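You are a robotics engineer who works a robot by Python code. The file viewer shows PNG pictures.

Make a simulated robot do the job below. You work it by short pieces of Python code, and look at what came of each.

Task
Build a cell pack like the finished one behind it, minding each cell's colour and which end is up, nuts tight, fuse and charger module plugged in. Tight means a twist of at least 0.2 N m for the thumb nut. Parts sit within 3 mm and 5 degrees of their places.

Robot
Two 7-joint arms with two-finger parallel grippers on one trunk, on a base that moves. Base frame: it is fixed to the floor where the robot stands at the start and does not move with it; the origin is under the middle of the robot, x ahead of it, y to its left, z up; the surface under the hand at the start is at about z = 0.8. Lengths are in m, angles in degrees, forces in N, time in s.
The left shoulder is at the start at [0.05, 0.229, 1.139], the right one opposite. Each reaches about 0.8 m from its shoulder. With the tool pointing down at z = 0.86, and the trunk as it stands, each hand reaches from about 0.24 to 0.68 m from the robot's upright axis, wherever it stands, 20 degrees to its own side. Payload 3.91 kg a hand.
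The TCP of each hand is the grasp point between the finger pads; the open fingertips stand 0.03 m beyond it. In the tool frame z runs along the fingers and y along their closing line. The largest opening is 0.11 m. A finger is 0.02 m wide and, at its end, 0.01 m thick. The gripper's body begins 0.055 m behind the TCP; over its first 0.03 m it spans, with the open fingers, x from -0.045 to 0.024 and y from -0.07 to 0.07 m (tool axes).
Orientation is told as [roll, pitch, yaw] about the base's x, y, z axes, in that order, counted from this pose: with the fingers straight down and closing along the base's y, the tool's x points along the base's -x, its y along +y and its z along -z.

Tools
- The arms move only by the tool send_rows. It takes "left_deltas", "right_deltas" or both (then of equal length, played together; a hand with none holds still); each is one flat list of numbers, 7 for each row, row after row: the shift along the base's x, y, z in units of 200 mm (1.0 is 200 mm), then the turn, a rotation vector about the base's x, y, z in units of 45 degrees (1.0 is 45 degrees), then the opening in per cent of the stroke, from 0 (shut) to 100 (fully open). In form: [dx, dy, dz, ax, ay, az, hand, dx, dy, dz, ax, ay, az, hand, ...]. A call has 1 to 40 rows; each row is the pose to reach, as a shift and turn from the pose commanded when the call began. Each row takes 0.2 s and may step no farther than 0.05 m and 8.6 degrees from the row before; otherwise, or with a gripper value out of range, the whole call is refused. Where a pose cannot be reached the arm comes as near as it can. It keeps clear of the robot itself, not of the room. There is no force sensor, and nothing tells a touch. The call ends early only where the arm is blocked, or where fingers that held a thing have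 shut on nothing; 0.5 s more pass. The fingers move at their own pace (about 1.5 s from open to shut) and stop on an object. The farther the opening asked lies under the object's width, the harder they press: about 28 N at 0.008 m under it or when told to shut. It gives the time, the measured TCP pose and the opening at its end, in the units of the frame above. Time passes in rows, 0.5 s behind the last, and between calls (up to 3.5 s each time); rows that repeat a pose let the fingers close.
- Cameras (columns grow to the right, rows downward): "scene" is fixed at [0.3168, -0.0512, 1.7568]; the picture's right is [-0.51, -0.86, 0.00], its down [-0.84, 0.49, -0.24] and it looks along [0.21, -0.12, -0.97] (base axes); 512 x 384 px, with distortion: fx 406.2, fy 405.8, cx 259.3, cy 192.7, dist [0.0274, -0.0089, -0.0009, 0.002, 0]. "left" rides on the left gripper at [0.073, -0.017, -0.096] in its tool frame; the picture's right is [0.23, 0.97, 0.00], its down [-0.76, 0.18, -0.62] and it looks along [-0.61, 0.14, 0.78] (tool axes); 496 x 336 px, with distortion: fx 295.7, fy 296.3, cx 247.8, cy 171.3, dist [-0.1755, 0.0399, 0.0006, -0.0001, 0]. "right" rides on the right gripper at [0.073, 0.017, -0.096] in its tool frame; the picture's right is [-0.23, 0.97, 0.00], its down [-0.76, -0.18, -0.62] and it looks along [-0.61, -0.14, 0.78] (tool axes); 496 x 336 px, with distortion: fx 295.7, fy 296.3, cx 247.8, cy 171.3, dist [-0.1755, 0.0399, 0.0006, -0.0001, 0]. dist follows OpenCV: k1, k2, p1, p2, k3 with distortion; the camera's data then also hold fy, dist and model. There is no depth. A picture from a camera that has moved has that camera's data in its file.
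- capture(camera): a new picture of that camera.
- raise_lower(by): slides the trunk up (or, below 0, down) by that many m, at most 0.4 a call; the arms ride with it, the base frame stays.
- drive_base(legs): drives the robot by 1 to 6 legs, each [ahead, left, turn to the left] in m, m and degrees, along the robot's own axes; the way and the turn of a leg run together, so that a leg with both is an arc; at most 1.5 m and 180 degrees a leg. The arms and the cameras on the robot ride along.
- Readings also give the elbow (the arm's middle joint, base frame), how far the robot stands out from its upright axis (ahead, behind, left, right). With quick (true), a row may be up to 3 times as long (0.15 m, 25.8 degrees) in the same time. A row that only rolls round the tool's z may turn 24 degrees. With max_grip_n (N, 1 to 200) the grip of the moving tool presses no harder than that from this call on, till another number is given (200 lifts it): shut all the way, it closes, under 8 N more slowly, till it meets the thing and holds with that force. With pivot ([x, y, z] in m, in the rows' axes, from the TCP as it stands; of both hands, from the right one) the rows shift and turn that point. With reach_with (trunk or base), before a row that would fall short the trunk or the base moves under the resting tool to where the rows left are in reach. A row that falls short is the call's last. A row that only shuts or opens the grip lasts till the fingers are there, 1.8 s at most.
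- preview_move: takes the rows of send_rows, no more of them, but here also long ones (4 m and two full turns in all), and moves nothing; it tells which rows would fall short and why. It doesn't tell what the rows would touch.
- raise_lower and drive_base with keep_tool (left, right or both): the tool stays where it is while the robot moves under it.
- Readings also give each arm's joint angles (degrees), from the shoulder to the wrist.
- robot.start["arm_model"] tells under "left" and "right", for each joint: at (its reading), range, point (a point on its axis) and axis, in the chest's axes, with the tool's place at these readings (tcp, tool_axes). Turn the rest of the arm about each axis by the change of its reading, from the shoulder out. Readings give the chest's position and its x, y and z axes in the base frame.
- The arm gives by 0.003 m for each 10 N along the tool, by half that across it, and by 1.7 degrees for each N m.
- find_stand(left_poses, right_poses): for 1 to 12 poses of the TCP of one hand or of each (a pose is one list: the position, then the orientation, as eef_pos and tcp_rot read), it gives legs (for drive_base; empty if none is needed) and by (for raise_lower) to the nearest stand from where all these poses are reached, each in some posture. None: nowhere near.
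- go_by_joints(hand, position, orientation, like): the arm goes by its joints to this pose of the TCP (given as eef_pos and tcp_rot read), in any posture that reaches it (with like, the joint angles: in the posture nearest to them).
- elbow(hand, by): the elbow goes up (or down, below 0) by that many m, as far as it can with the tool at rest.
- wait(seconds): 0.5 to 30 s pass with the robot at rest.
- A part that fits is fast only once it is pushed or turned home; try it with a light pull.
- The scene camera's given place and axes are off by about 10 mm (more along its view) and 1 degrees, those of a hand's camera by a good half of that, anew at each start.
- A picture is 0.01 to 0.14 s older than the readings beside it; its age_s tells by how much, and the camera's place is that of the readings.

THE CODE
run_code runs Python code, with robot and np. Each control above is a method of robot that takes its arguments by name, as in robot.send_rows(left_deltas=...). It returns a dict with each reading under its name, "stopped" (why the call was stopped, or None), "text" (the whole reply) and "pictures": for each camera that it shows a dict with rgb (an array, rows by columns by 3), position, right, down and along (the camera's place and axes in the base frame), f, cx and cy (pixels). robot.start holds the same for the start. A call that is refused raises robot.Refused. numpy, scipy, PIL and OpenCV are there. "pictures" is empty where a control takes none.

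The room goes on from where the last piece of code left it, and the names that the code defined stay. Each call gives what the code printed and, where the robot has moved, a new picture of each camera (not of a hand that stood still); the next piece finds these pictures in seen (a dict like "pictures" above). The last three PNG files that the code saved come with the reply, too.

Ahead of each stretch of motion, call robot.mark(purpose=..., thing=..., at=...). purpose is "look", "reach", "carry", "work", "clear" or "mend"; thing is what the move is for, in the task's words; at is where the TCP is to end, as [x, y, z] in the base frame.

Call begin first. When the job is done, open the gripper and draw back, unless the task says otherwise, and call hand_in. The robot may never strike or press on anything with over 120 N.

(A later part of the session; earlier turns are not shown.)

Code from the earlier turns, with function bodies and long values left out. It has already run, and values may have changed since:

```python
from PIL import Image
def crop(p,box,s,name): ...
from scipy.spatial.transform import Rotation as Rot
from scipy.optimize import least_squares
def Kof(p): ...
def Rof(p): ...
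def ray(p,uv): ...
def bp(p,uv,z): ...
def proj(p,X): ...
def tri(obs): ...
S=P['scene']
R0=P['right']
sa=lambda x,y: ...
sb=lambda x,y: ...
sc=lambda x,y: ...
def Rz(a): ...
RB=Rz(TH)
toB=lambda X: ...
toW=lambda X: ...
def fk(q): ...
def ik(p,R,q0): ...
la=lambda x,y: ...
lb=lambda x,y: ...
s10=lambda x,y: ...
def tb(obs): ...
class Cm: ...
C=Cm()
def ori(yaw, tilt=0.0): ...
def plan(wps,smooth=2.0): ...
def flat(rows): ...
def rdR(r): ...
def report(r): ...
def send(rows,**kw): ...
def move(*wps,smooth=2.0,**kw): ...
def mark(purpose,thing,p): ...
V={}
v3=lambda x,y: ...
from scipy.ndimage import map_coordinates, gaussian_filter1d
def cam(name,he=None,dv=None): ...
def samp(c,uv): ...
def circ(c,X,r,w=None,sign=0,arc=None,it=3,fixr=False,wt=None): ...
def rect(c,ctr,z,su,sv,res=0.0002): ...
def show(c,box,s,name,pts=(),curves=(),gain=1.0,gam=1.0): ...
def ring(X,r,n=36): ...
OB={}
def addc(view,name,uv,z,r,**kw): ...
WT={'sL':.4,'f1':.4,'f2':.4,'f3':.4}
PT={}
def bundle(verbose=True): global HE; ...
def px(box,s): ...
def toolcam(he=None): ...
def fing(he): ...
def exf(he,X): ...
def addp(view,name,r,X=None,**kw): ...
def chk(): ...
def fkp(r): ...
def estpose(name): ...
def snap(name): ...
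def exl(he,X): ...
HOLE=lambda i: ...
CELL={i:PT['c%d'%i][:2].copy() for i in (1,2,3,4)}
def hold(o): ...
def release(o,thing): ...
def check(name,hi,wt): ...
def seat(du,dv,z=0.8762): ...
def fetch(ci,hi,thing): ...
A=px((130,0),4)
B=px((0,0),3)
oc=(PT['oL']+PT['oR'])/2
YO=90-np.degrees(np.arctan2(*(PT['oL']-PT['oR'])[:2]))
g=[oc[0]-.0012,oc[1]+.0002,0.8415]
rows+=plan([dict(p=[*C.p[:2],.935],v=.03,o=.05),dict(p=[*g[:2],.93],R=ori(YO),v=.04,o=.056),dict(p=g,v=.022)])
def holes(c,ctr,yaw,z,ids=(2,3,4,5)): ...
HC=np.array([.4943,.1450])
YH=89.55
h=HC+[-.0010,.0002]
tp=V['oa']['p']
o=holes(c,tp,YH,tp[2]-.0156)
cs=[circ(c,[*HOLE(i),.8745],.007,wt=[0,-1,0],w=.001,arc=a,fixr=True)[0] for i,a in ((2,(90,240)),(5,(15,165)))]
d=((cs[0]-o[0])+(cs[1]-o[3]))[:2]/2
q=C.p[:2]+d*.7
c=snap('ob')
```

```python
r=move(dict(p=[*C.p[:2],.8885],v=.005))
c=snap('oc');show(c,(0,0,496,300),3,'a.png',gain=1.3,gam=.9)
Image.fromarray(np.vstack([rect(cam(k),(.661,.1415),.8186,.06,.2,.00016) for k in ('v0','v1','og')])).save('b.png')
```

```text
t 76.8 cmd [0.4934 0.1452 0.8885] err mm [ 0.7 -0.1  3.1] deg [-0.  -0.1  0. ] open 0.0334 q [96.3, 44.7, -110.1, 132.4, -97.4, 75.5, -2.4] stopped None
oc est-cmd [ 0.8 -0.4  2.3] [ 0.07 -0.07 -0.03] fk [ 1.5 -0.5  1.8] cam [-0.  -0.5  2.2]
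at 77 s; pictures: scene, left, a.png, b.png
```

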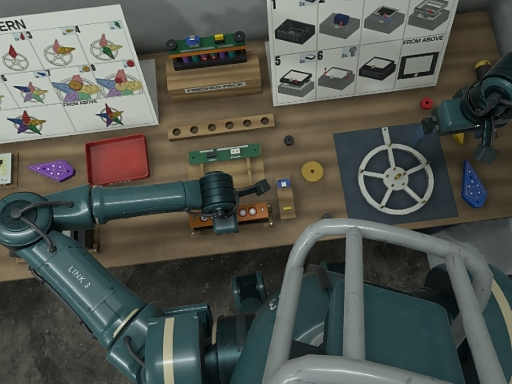

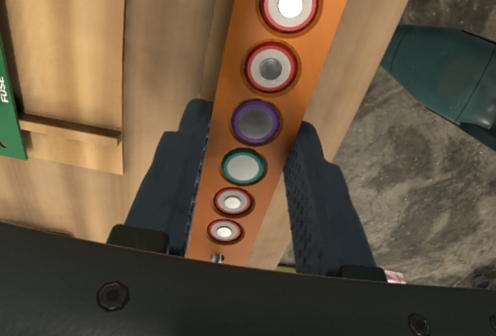

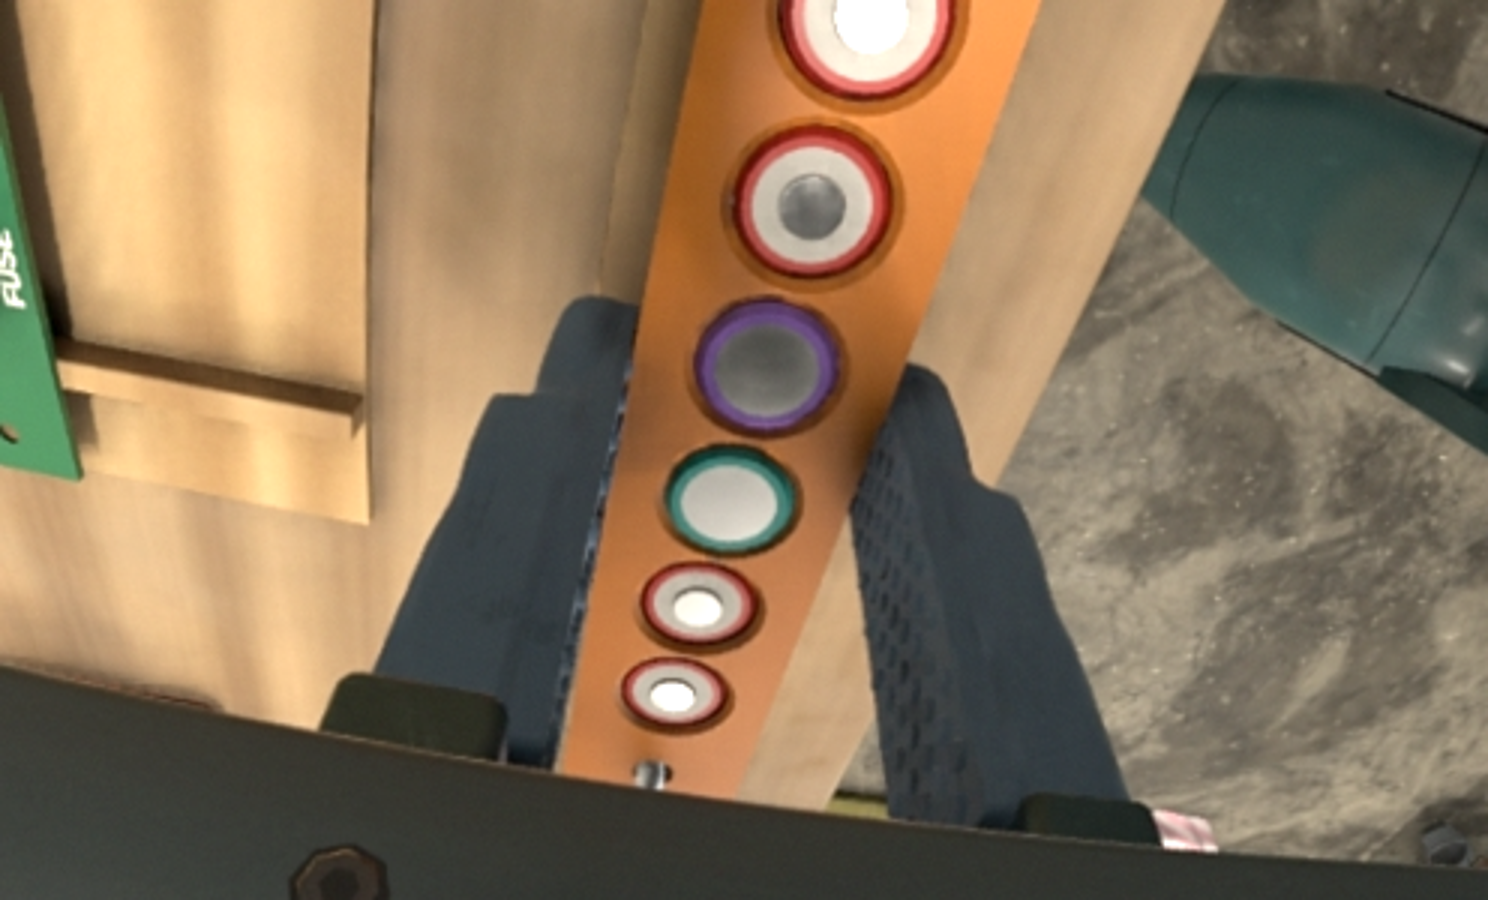

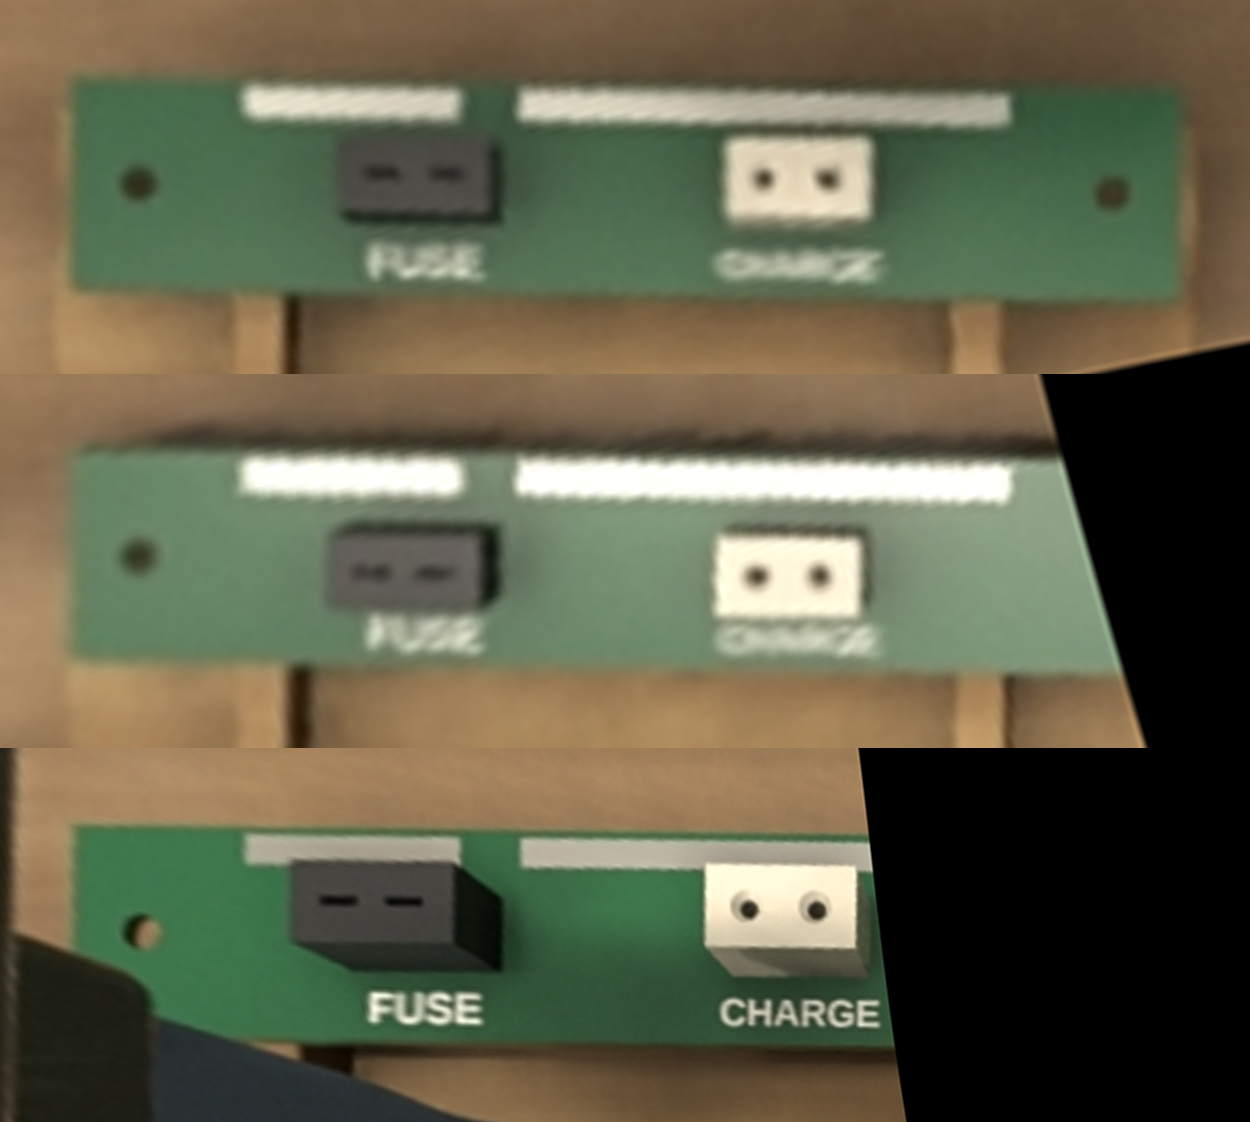

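```python
pc=(PT['pL']+PT['pR'])/2;YP=89.4;print(pc)
g=[pc[0]-.0012,pc[1]+.0001,0.8405]
mark("reach","circuit board",g)
rows=[hold(.054)];C.o=.054
rows+=plan([dict(p=[*C.p[:2],.932],v=.022),dict(p=[.55,C.p[1],.93],v=.035),dict(p=[*g[:2],.895],R=ori(YP),v=.042),dict(p=g,v=.018)])
rows.append((rows[-1][0],rows[-1][1],0.0));r=send(rows,max_grip_n=20)
c=snap('pg');show(c,(0,0,496,300),3,'a.png',gain=1.3,gam=.9)
```

```text
[0.661  0.1415 0.8181]
t 81.6 cmd [0.6598 0.1416 0.8405] err mm [ 0.6 -1.   0.1] deg [ 0.1 -0.1 -0. ] open 0.0335 q [89.3, 32.3, -108.6, 92.4, -91.6, 71.1, -30.2] stopped None
pg est-cmd [ 0.9 -0.5  0.5] [ 0.12 -0.13 -0.09] fk [1.  0.1 1.4] cam [ 1.  -0.8 -0.4]
at 82 s; pictures: scene, left, a.png
```

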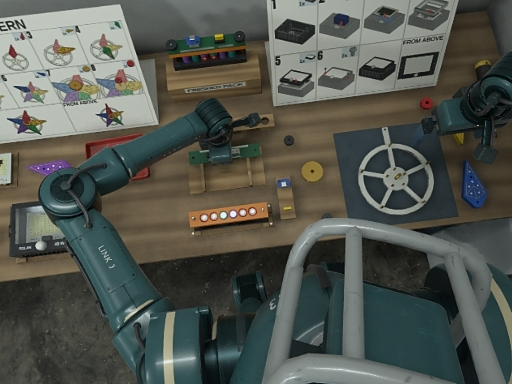

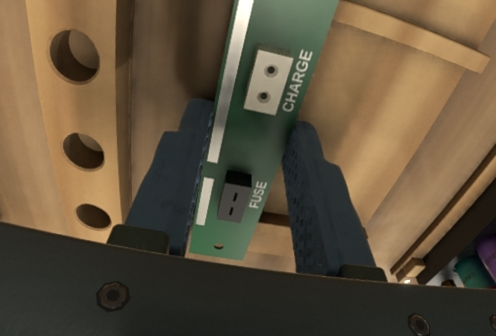

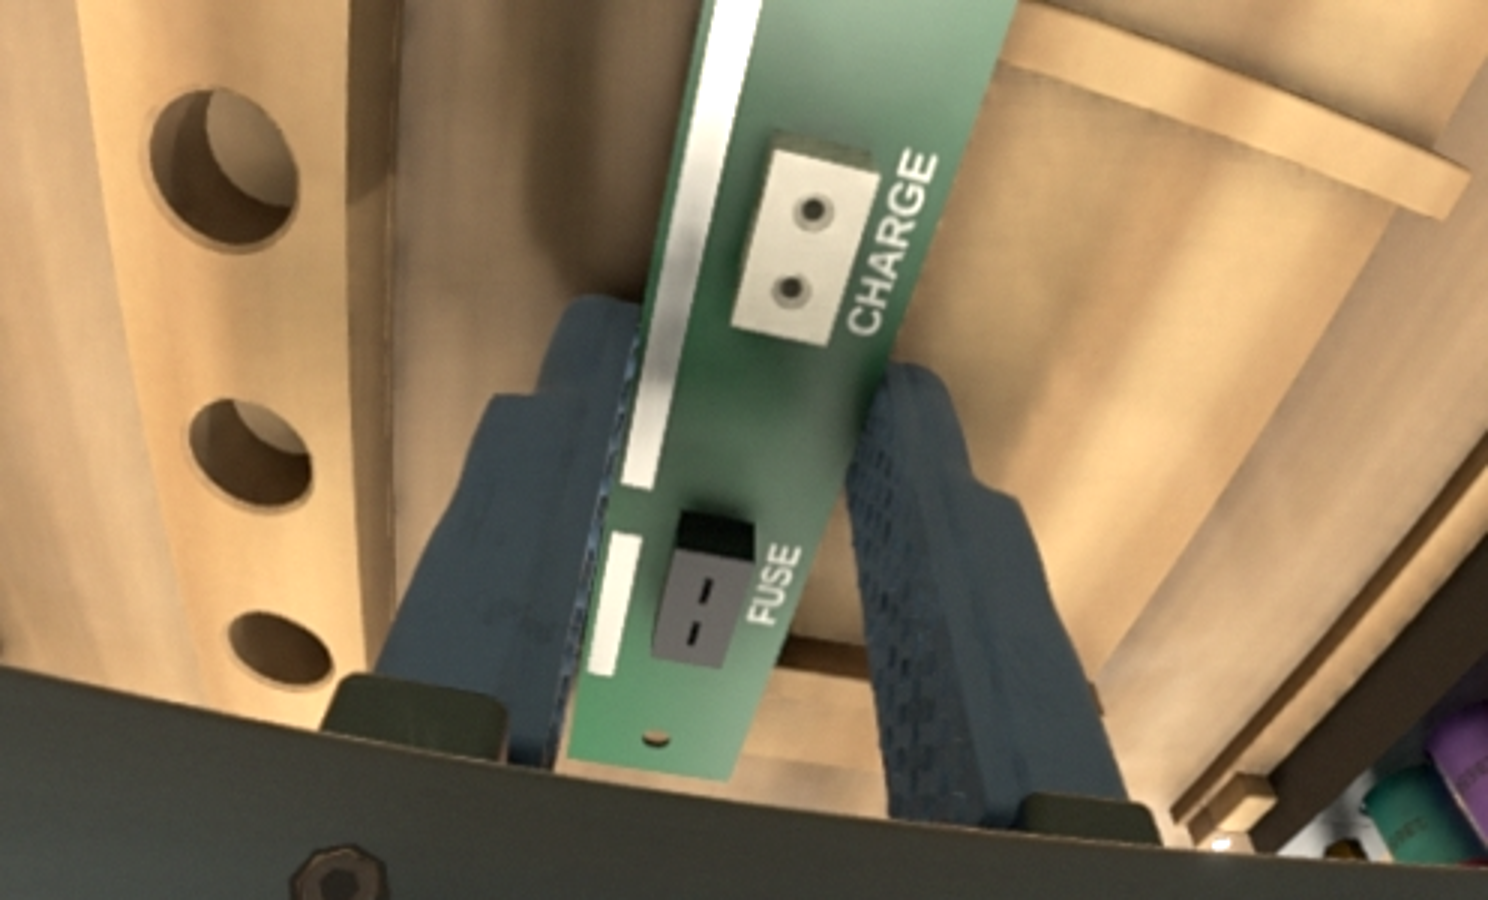

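```python
def pcbpose(name):
    c=cam(name);tp=V[name]['p'];dz=tp[2]-V['pg']['p'][2];sh=tp-V['pg']['p']
    a=circ(c,PT['pL']+sh,.0028,w=.001,wt=[-1,1,0]);k1=circ(c,PT['k1']+sh,.0013,sign=1,w=.0007);k2=circ(c,PT['k2']+sh,.0013,sign=1,w=.0007)
    print(name,'pL',((a[0]-tp)*1e3).round(2),round(a[1]*1e3,2),'k1',((k1[0]-tp)*1e3).round(2),'k2',((k2[0]-tp)*1e3).round(2))
pcbpose('pg')
h=np.array([.4934,.1450])
mark("carry","circuit board",[*h,.904])
move(dict(p=[*C.p[:2],.855],v=.012),dict(p=[C.p[0]-.02,C.p[1],.90],v=.028),dict(p=[.56,h[1],.937],R=ori(YH+.1),v=.035),dict(p=[*h,.938],v=.028),dict(p=[*h,.9195],v=.009))
c=snap('pa');pcbpose('pa');show(c,(0,0,496,300),3,'a.png',gain=1.3,gam=.9)
Image.fromarray(np.hstack([rect(cam(k),(.59,.21),.805,.07,.07,.0002) for k in ('oa','ob','oc','pa')])).save('b.png')
```

```text
pg pL [  0.96  78.04 -22.82] 2.42 k1 [ -0.32 -23.   -14.46] k2 [ -0.31 -33.18 -13.96]
t 84.5 cmd [0.4934 0.145  0.9195] err mm [ 1.9 -0.4  0.4] deg [0.1 0.1 0.2] open 0.0335 q [100.4, 45.3, -107.7, 133.3, -91.6, 77.7, -3.2] stopped None
pa est-cmd [ 1.6 -0.5  0.2] [0.12 0.09 0.13] fk [ 1.3 -0.3  0.4] cam [ 1.7 -0.8 -0.1]
pa pL [  0.15  77.84 -22.82] 2.36 k1 [ -0.21 -23.02 -14.46] k2 [ -0.1  -33.2  -13.96]
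at 85 s; pictures: scene, left, a.png, b.png
```

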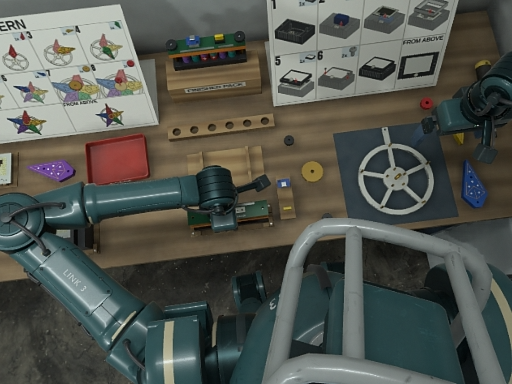

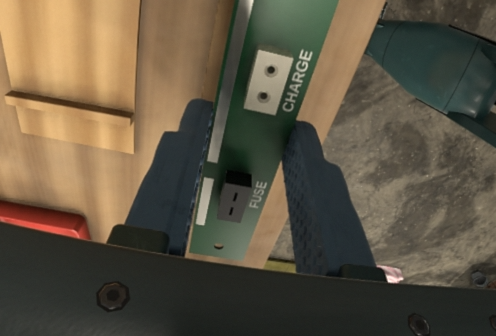

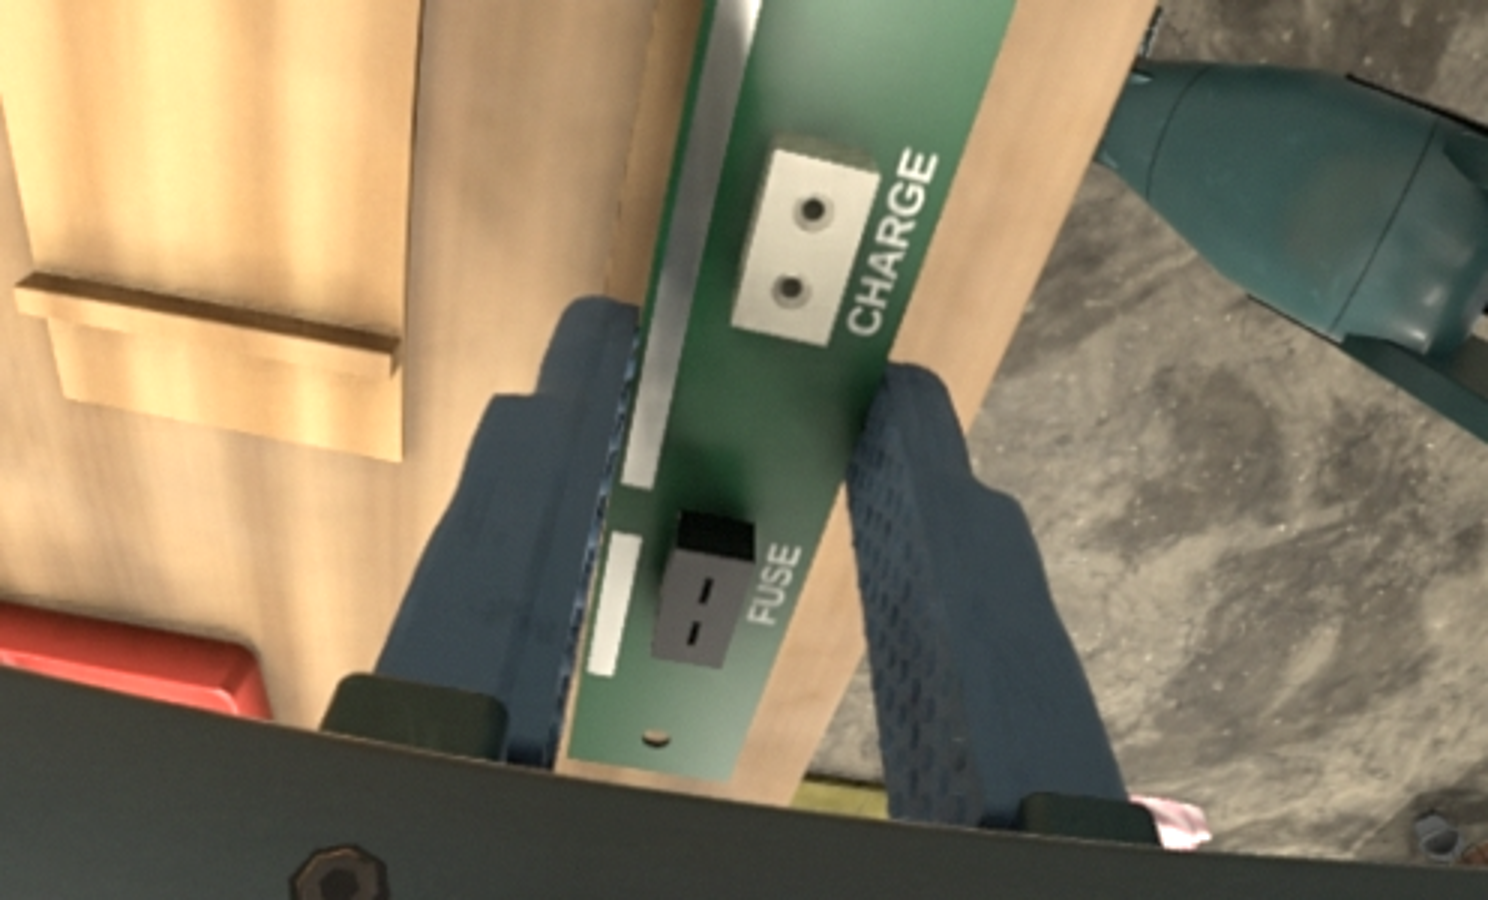

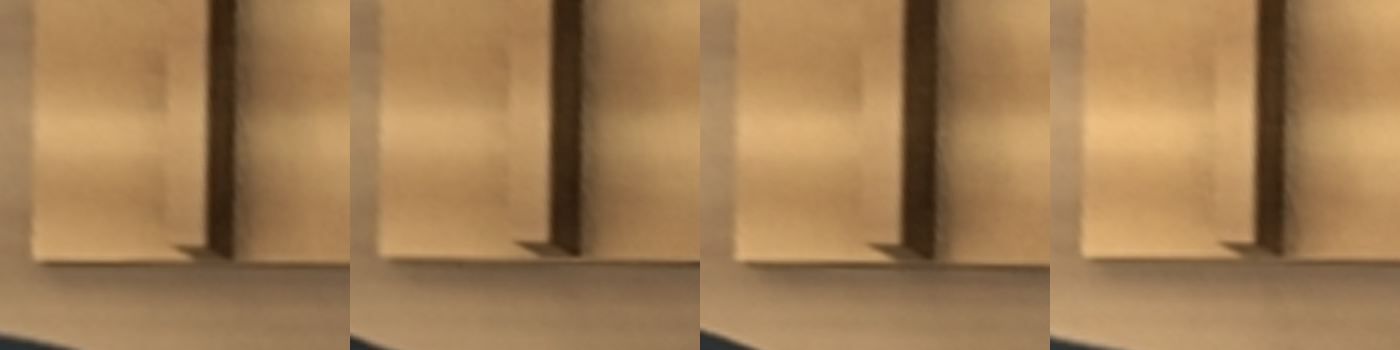

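```python
q=C.p[:2]+[-.0001,.0005]
r=move(dict(p=[*q,.917],R=ori(YH-.1),v=.002),dict(p=[*q,.911],v=.003))
c=snap('pb');pcbpose('pb');show(c,(130,20,390,290),4,'a.png',gain=1.3,gam=.9)
```

```text
t 86.0 cmd [0.4933 0.1455 0.911 ] err mm [2.2 0.4 1.1] deg [ 0.1 -0.  -0.1] open 0.0335 q [99.3, 45.3, -108.4, 133.1, -93.1, 77.1, -3.6] stopped None
pb est-cmd [ 1.7 -0.5  1. ] [ 0.14  0.11 -0.15] fk [ 1.4 -0.1  0.8] cam [ 1.6 -1.9  1.2]
pb pL [  0.91  78.45 -22.82] 2.92 k1 [ -0.39 -22.98 -14.46] k2 [ -0.41 -33.15 -13.96]
at 86 s; pictures: scene, left, a.png
```

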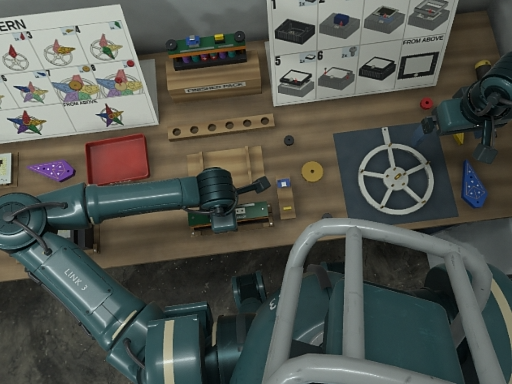

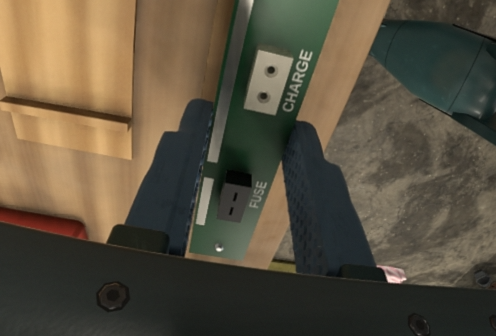

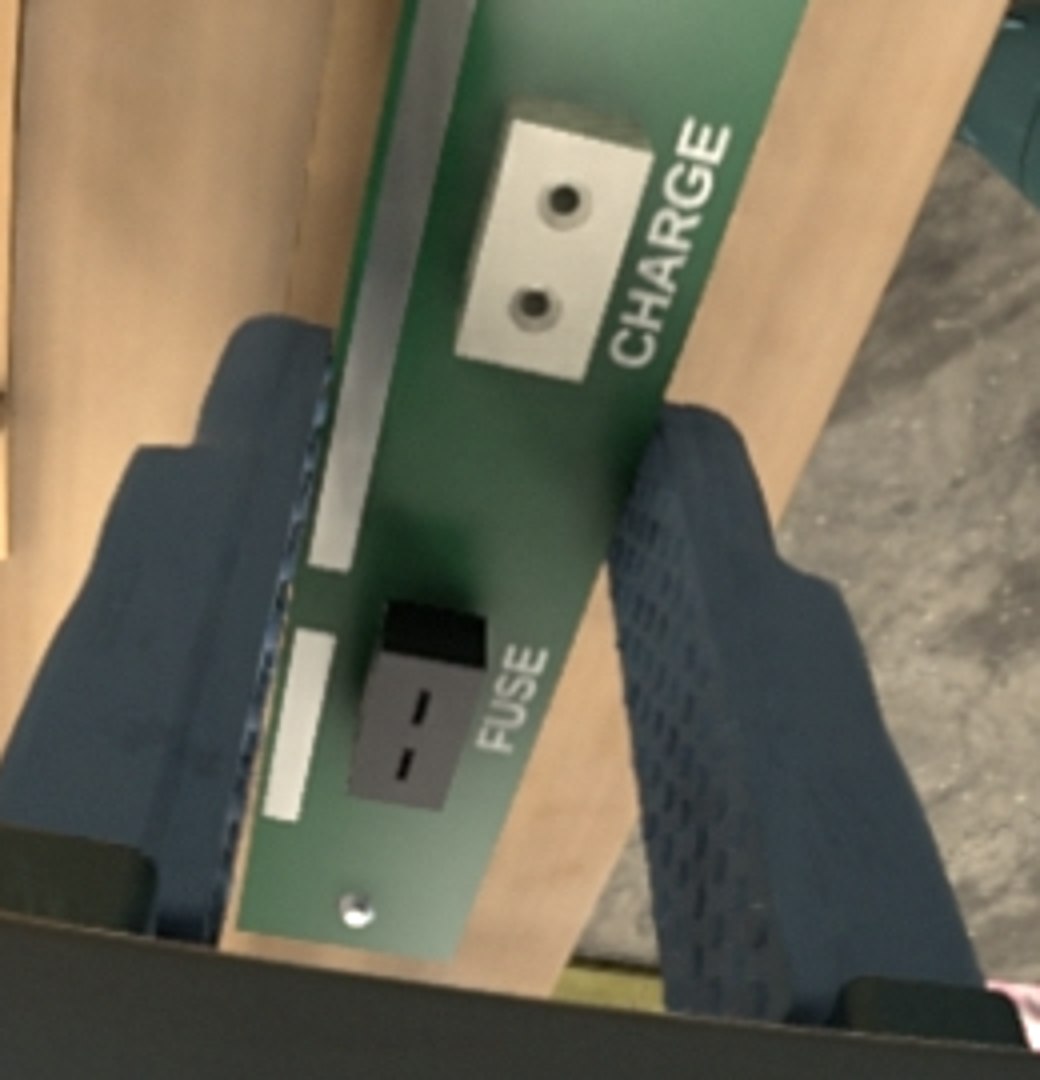

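```python
r=move(dict(p=[*C.p[:2],.9012],v=.004))
c=snap('pc');pcbpose('pc');show(c,(130,20,390,290),4,'a.png',gain=1.3,gam=.9)
def refine(p,pairs,sp=.01,sr=.02):
    def mk(x):
        c=dict(p);c['position']=toB(p['position'])+x[:3];c['right'],c['down'],c['along']=(Rot.from_rotvec(x[3:]).as_matrix()@RB.T@Rof(p)).T;return c
    X=np.array([a for a,b in pairs]);U=np.array([b for a,b in pairs])
    s=least_squares(lambda x:np.r_[(proj(mk(x),X)-U).ravel()/.3,x[:3]/sp,x[3:]/sr],np.zeros(6),x_scale=1e-2,loss='soft_l1')
    print(s.x,np.abs(proj(mk(s.x),X)-U).max(1).round(1));return mk(s.x)
SC=refine(S,[(PT[n],sa(*b)) for n,b in [('c1',(111,547)),('c2',(204,534)),('c3',(296,522)),('c4',(389,511)),('pL',(216,713)),('pR',(526,676)),('oL',(222,843)),('oR',(541,804)),('n1',(594,953)),('n2',(606,1043)),('sL',(214,1014)),('sR',(566,969))]]+[([*CELL[6],.871],sa(573,487))])
RC=refine(R0,[(PT['oR'],sb(489,641)),(PT['pR'],sb(398,773)),(PT['n2'],sb(593,288)),(PT['sR'],sb(692,442)),(PT['k2'],sb(512,805)),(PT['k1'],sb(534,809))],.006,.01)
for n,a,b in [('nut1',(885,1015),(155,159)),('nut2',(695,624),(165,766)),('fuse',(686,966),(435,362)),('usb',(668,846),(360,535))]:
    print(n,tri([(SC,sa(*a)),(RC,sb(*b))]),bp(SC,sa(*a),.813))
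print(bp(cam('v0'),(127,23),.813))
```

```text
t 87.1 cmd [0.4933 0.1455 0.9012] err mm [ 1.2 -0.   2.9] deg [ 0.2 -0.1 -0.2] open 0.0334 q [98.4, 45.2, -109.0, 133.0, -94.6, 76.6, -3.3] stopped None
pc est-cmd [ 1.2 -0.4  3.5] [ 0.21 -0.03 -0.16] fk [1.5 0.1 3.8] cam [ 0.8 -1.6  3.7]
pc pL [  0.88  78.52 -22.82] 2.92 k1 [ -0.34 -22.98 -14.46] k2 [ -0.37 -33.16 -13.96]
[-0.0057  0.0049  0.016   0.018  -0.0078 -0.0106] [0.6 0.2 0.  0.  0.2 0.2 0.2 0.1 0.1 0.  0.3 0.5 0.1]
[ 0.0173  0.0115  0.0187 -0.0417  0.0483  0.011 ] [1.4 0.7 3.2 7.  0.2 0. ]
nut1 (array([ 0.4673, -0.0843,  0.8067]), [array([0. , 0.2]), array([-0.1,  0.5])]) [ 0.4667 -0.0832  0.813 ]
nut2 (array([ 0.6778, -0.0247,  0.8139]), [array([ 0.3, -0.4]), array([ 0.6, -0.5])]) [ 0.6771 -0.0239  0.813 ]
fuse (array([0.5003, 0.0086, 0.8312]), [array([ 0. , -0.2]), array([ 0.1, -0.3])]) [0.5036 0.0072 0.813 ]
usb (array([0.5613, 0.0076, 0.8281]), [array([ 0.1, -0.4]), array([ 0.4, -0.7])]) [0.5643 0.0068 0.813 ]
[ 0.6747 -0.0232  0.813 ]
at 87 s; pictures: scene, left, a.png
```

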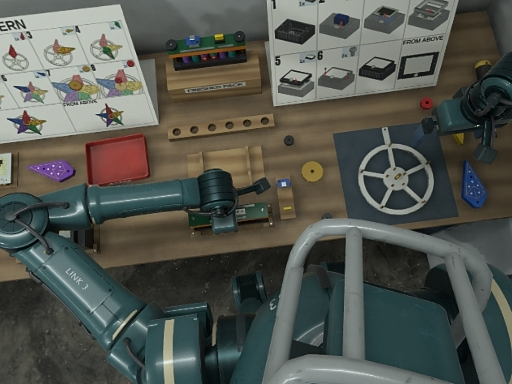

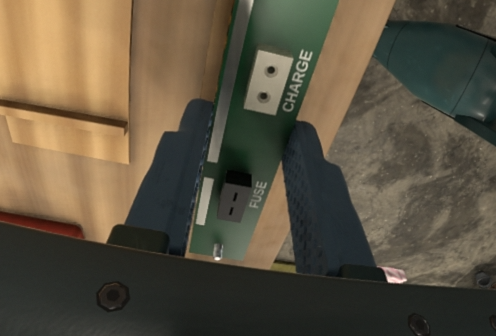

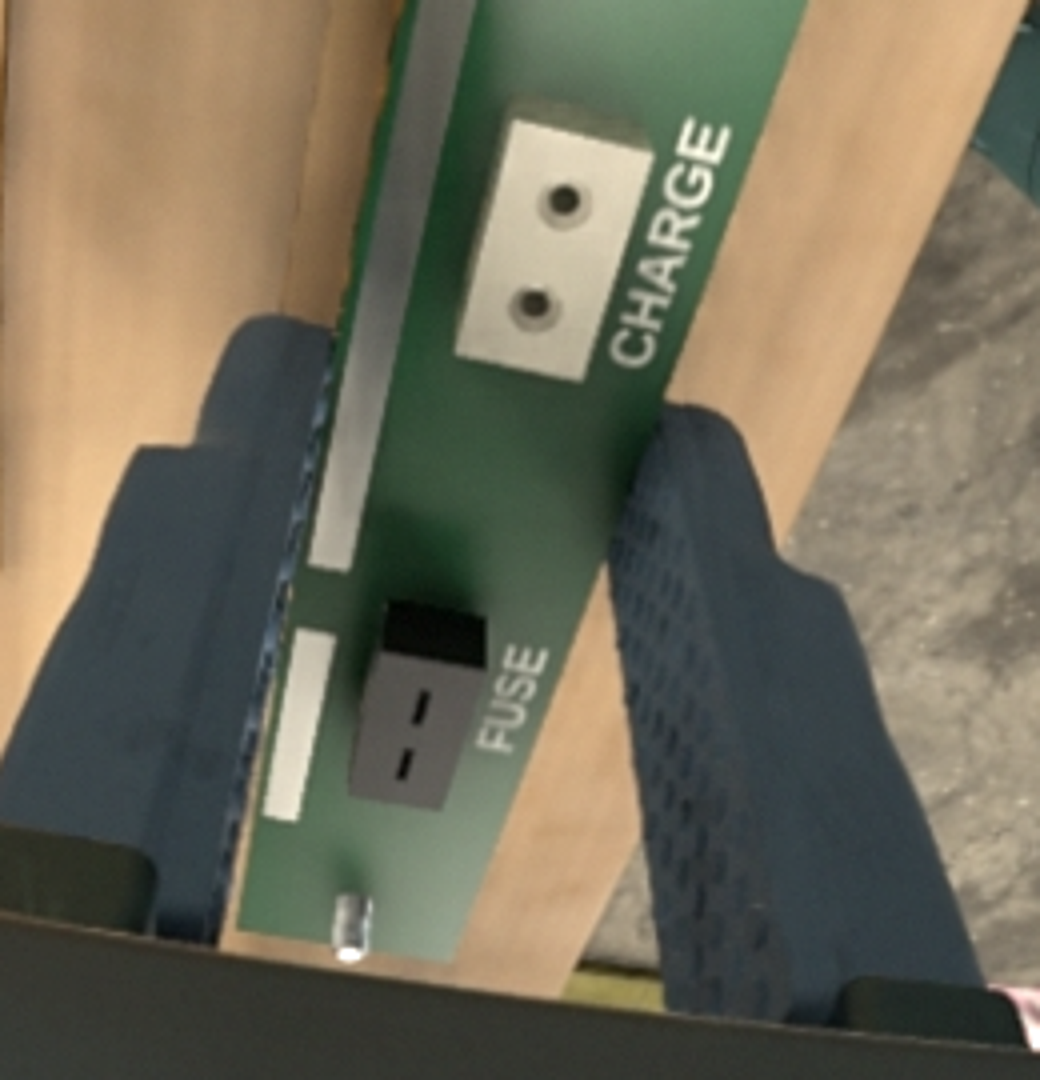

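```python
N2=np.array([.675,-.0235])
mark("reach","thumb nut",[*N2,.832])
rows=[hold(.046)];C.o=.046
rows+=plan([dict(p=[*C.p[:2],.94],v=.018),dict(p=[.60,.04,.935],R=ori(140),v=.04),dict(p=[*N2,.885],R=ori(180),v=.04)])
send(rows)
c=snap('na');show(c,(0,0,496,300),3,'a.png',gain=1.3,gam=.9,curves=[ring([*N2,.813],.012)])
```

```text
t 91.4 cmd [ 0.675  -0.0235  0.885 ] err mm [2.  0.5 1. ] deg [0.2 0.1 0.1] open 0.0466 q [92.3, 4.6, -105.9, 72.1, -82.8, 76.0, 66.3] stopped None
na est-cmd [ 1.6 -0.1  0.7] [0.13 0.12 0.03] fk [ 1.6 -0.4  0.2] cam [ 1.4 -0.4  0.9]
at 91 s; pictures: scene, left, a.png
```

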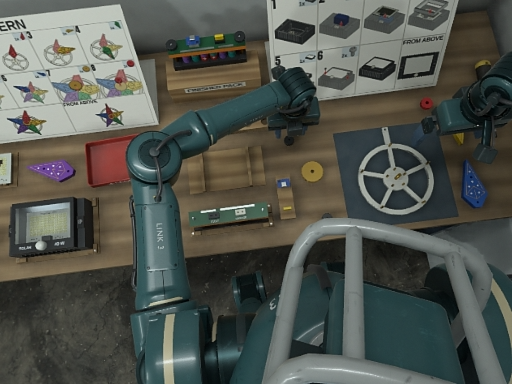

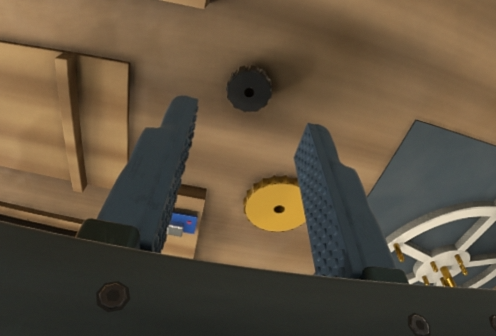

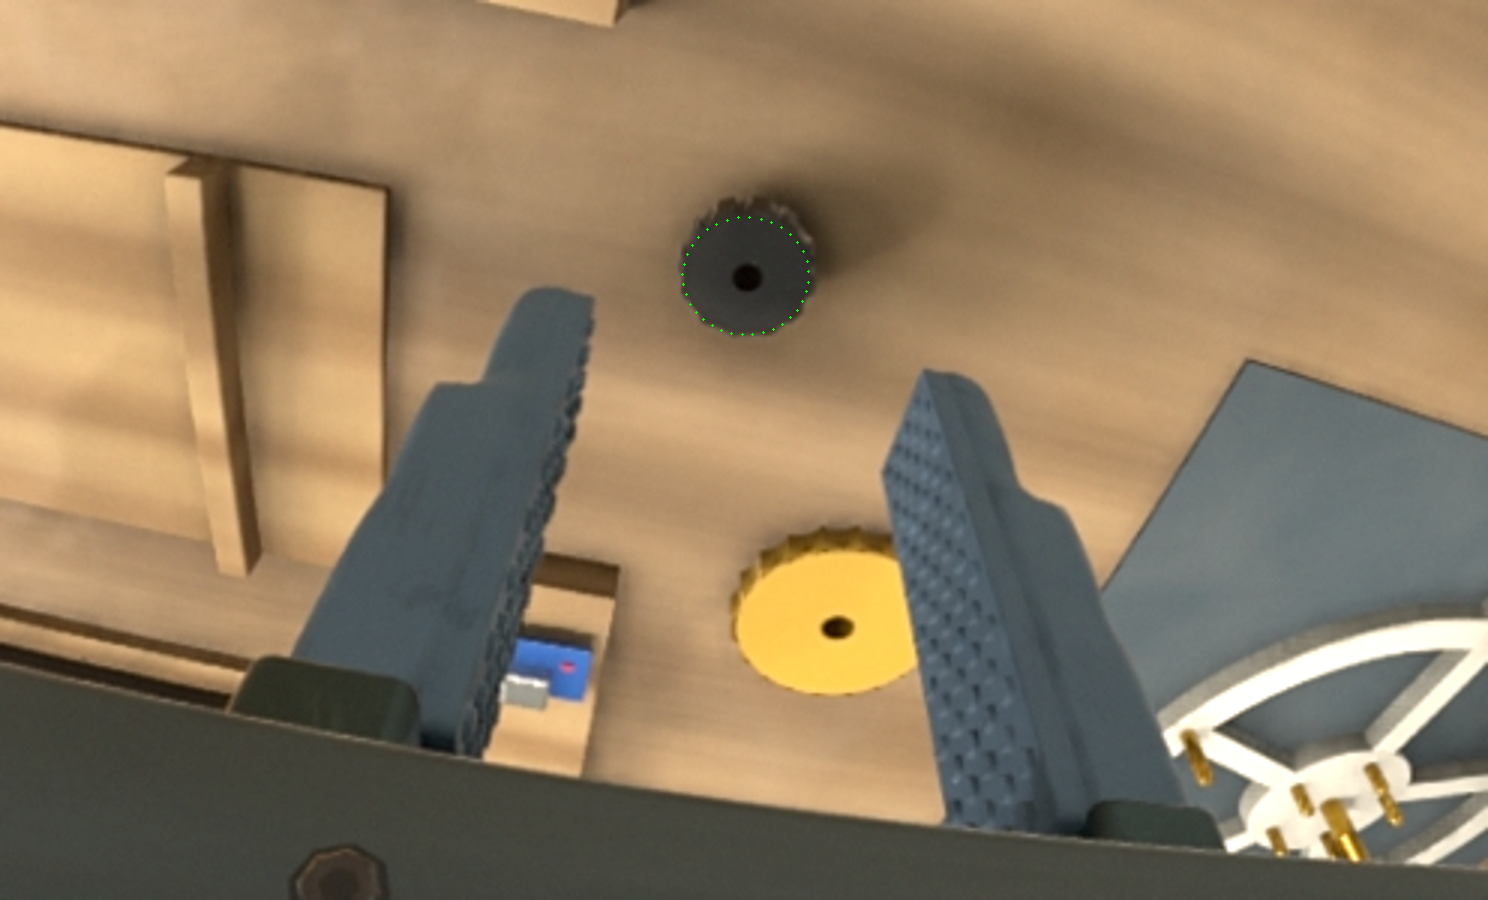

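```python
addp('na','N2',.0027,X=[*N2,.813],sign=1,w=.0012);addp('v0','N2',.0027,X=[*N2,.813],sign=1,w=.0015)
print(tri([(cam('na'),OB[('na','N2')]),(cam('v0'),OB[('v0','N2')])]))
X=tri([(cam('na'),OB[('na','N2')]),(cam('v0'),OB[('v0','N2')])])[0]
print(circ(cam('na'),X,.0122,sign=1,w=.0015,arc=(90,270)))
print('gear',tri([(cam('na'),v3(837,627)),(SC,sa(812,781))]))
print('plate corner',tri([(cam('na'),v3(387,188)),(cam('s'),sc(66,182))]))
a=show(cam('na'),(215,55,285,125),10,None,gain=2,gam=.8,curves=[ring(X,.0125,24),ring(X-[0,0,.010],.0125,24)])
b=show(cam('na'),(215,55,285,125),10,None,gain=2,gam=.8)
Image.fromarray(np.hstack([a,b])).save('a.png')
c=cam('v1');Xf=bp(c,v3(78,494),.966);print(Xf)
for z in (.962,.965,.968): print(circ(c,bp(c,v3(78,494),z),.0122,w=.0015,sign=1,arc=(-50,80)))
```

```text
na N2 [ 0.6751 -0.0238  0.813 ] 2.8 0.06 [ 0.5 -0. ]
v0 N2 [ 0.6763 -0.0244  0.813 ] 2.59 0.07 [-0.8  1. ]
(array([ 0.6758, -0.0237,  0.8148]), [array([0.1, 0.1]), array([0.1, 0. ])])
(array([ 0.6764, -0.0236,  0.8148]), np.float64(0.01260256455815614), 0.18391176935500692)
gear (array([ 0.5877, -0.0684,  0.8113]), [array([0.2, 0. ]), array([-0.,  0.])])
plate corner (array([0.6313, 0.0433, 0.7467]), [array([28.7, 29.3]), array([11.3, 19.4])])
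[0.8838 0.2205 0.966 ]
(array([0.8871, 0.2249, 0.962 ]), np.float64(0.013310081321645831), 0.15347797506398697)
(array([0.8846, 0.222 , 0.965 ]), np.float64(0.013065772498395831), 0.16698106816701203)
(array([0.882 , 0.2191, 0.968 ]), np.float64(0.01286537327390597), 0.15483888061415194)
at 91 s; pictures: a.png
```

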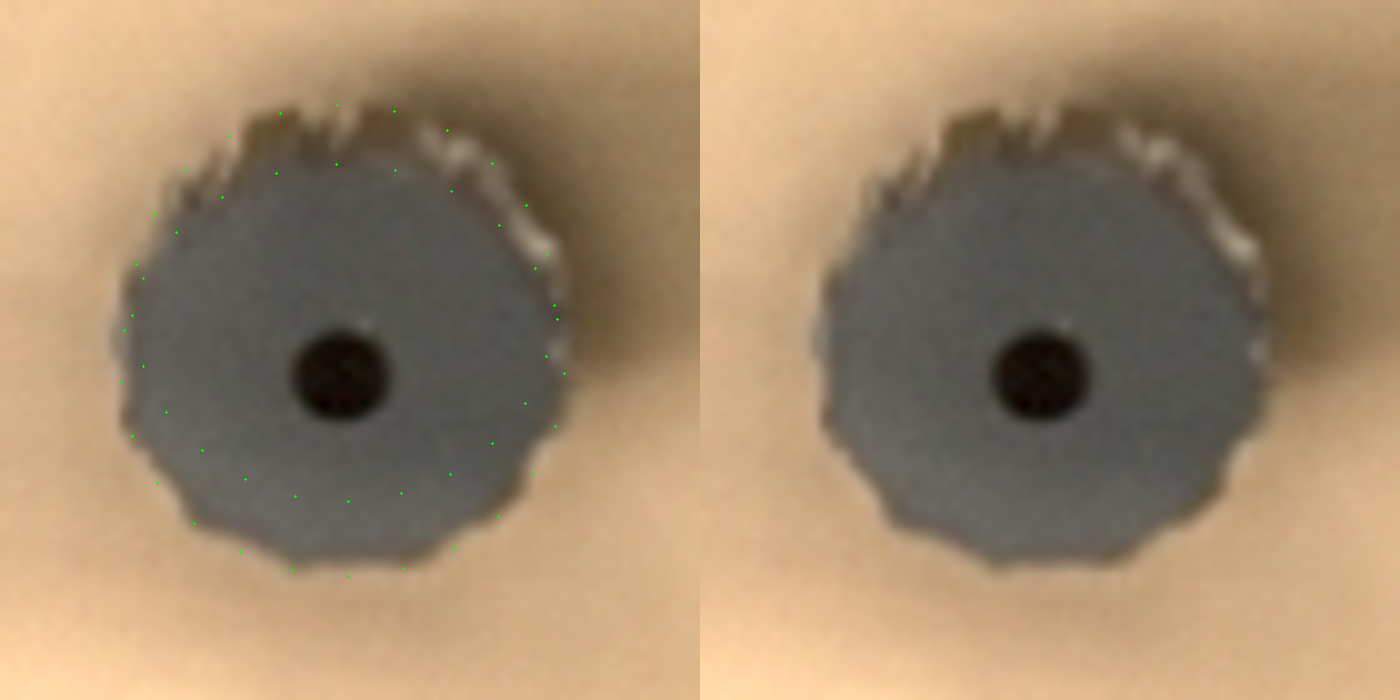

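```python
g=[C.p[0]-.0006,C.p[1],.832]
rows=plan([dict(p=g,v=.018)]);rows.append((rows[-1][0],rows[-1][1],0.0));r=send(rows,max_grip_n=28)
def nutpose(name,dz=-.0185,**kw):
    c=cam(name);tp=V[name]['p'];a=circ(c,tp+[0,0,dz],.0028,sign=1,w=.0018,**kw)
    print(name,'nut in tool',(V[name]['R'].T@(a[0]-tp)*1e3).round(2),'r',round(a[1]*1e3,2),'world',a[0]);return a[0]
snap('ng');nutpose('ng')
assert .022<r['left_opening']<.028
SL=np.array([.4949,.2227]);h=SL+[-.0011,.0002]
rows=plan([dict(p=[*g[:2],.86],v=.02),dict(p=[.62,.06,.94],R=ori(210),v=.038),dict(p=[*h,.958],R=ori(262),v=.038),dict(p=[*h,.94],v=.009)])
pv=robot.preview_move(left_deltas=flat(rows))['text'];print(pv)
if 'every row' in pv:
    mark("carry","thumb nut",[*h,.92]);send(rows)
    c=snap('nb');nutpose('nb');show(c,(130,0,390,270),4,'a.png',gain=1.5,gam=.8,curves=[ring([*SL,.879],.0028,12)])
show(cam('ng'),(130,0,390,270),4,'b.png',gain=1.5,gam=.8)
```

```text
t 93.4 cmd [ 0.6744 -0.0235  0.832 ] err mm [ 1.8 -0.   1.2] deg [0.3 0.1 0.2] open 0.0244 q [87.0, 3.2, -108.6, 69.1, -86.0, 71.6, 65.9] stopped None
ng est-cmd [ 1.5 -0.6  0.3] [0.22 0.1  0.16] fk [ 1.3 -0.3  0.4] cam [ 1.5 -1.4 -0.6]
ng nut in tool [  0.34   0.18 -18.5 ] r 2.87 world [ 0.6756 -0.0242  0.8138]
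every row is in reach
t 96.9 cmd [0.4938 0.2229 0.94  ] err mm [-1.2 -1.   0. ] deg [0.2 0.3 0. ] open 0.0243 q [110.9, 62.4, -115.0, 136.2, -87.6, 79.0, 153.4] stopped None
nb est-cmd [-0.1 -0.8  0.4] [ 0.13  0.31 -0.05] fk [ 0.6 -0.5  0.9] cam [-0.1 -1.1  0.3]
nb nut in tool [  0.41   0.15 -18.5 ] r 2.87 world [0.4937 0.2217 0.9219]
at 97 s; pictures: scene, left, a.png, b.png
```

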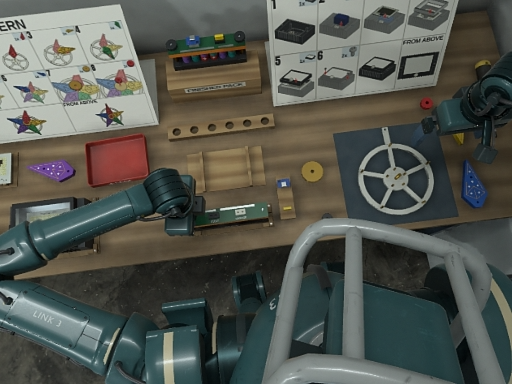

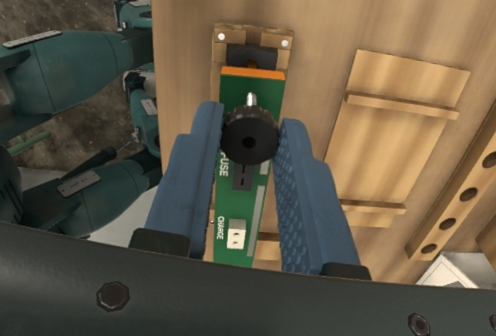

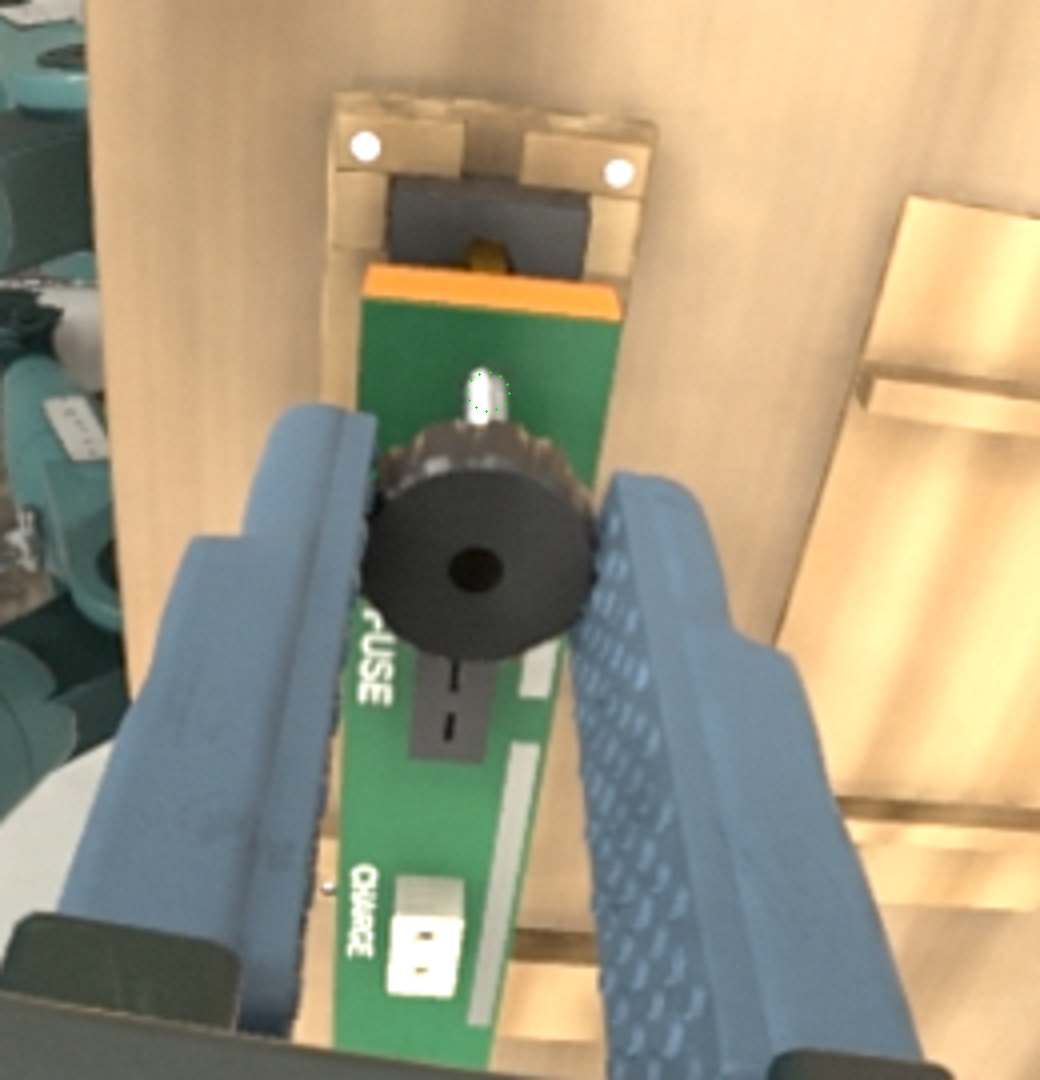

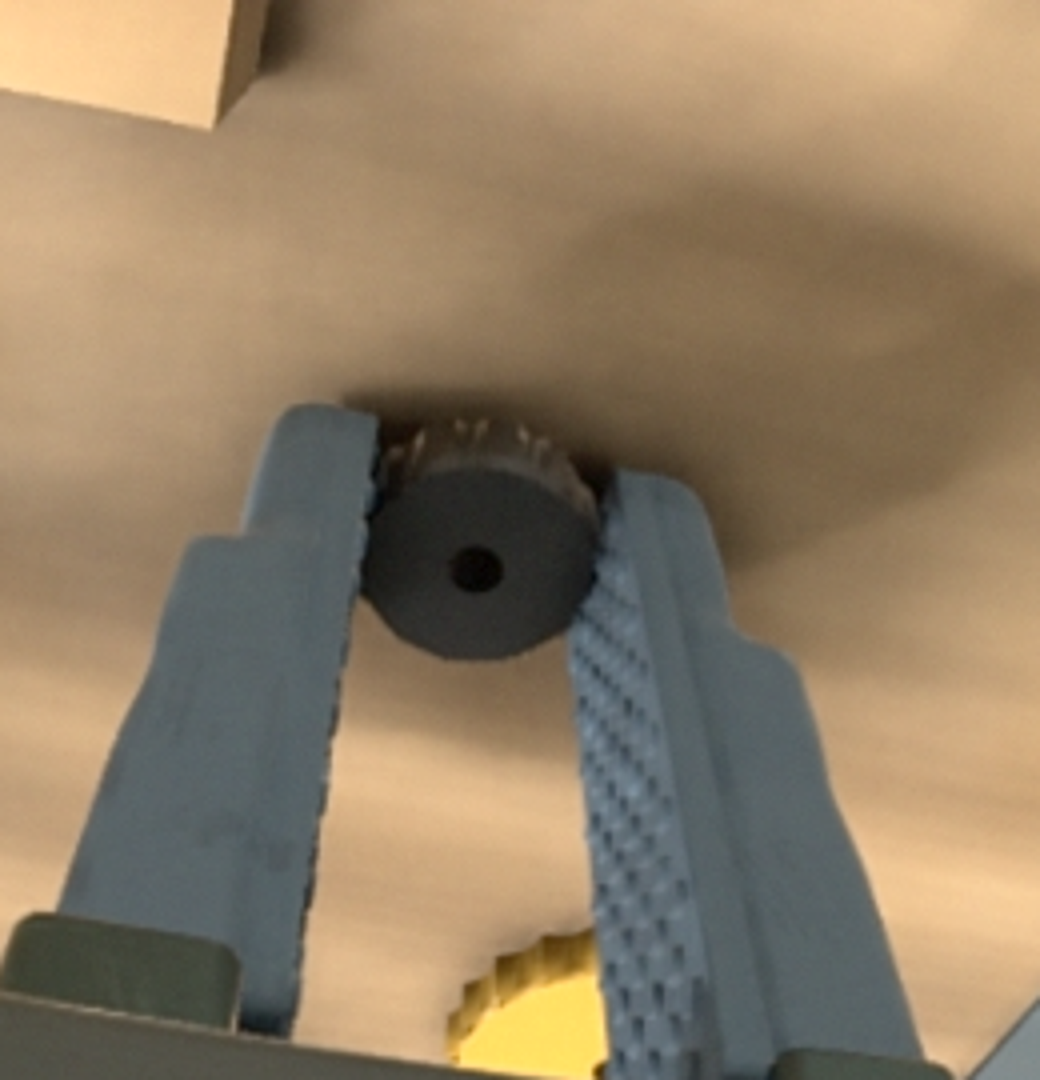

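```python
c=cam('nb')
def edge(c,a,b,wt=None,sign=0,n=81):
    a,b=np.array(a,float),np.array(b,float);t=np.linspace(0,1,n);X=a+(b-a)*t[:,None]
    G=np.gradient(gaussian_filter1d(samp(c,proj(c,X)),2,axis=0),axis=0)
    g=np.abs(G@np.array(wt)) if wt is not None else (np.linalg.norm(G,axis=1) if sign==0 else sign*G.sum(1))
    return X[g.argmax()]
e1=np.mean([edge(c,[.475,v,.879],[.480,v,.879],[1,0,0])[0] for v in np.linspace(.219,.231,7)])
e2=np.mean([edge(c,[.509,v,.879],[.514,v,.879],[1,0,0])[0] for v in np.linspace(.219,.231,7)])
e3=np.mean([edge(c,[u,.231,.8775],[u,.236,.8775],[1,0,0])[1] for u in np.linspace(.485,.505,7)])
print(e1,e2,(e1+e2)/2,e3,e3-.011)
q=C.p[:2]+[.0008,.0009]
r=move(dict(p=[*q,.926],v=.006),dict(p=[*q,.9165],v=.003))
c=snap('nc');nutpose('nc');show(c,(130,0,390,270),4,'a.png',gain=1.5,gam=.8)
```

```text
0.4773214285714285 0.5112767857142858 0.4942991071428572 0.23405357142857144 0.22305357142857143
t 98.7 cmd [0.4946 0.2238 0.9165] err mm [0.2 0.3 0.6] deg [ 0.1 -0.  -0.1] open 0.0243 q [107.5, 62.3, -116.7, 136.0, -92.5, 76.5, 154.1] stopped None
nc est-cmd [ 0.6 -0.6  1.1] [ 0.05 -0.08 -0.08] fk [ 0.7 -0.2  1.7] cam [ 0.9 -1.9  0.7]
nc nut in tool [  0.39   0.14 -18.5 ] r 2.87 world [0.4953 0.2228 0.8991]
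at 99 s; pictures: scene, left, a.png
```

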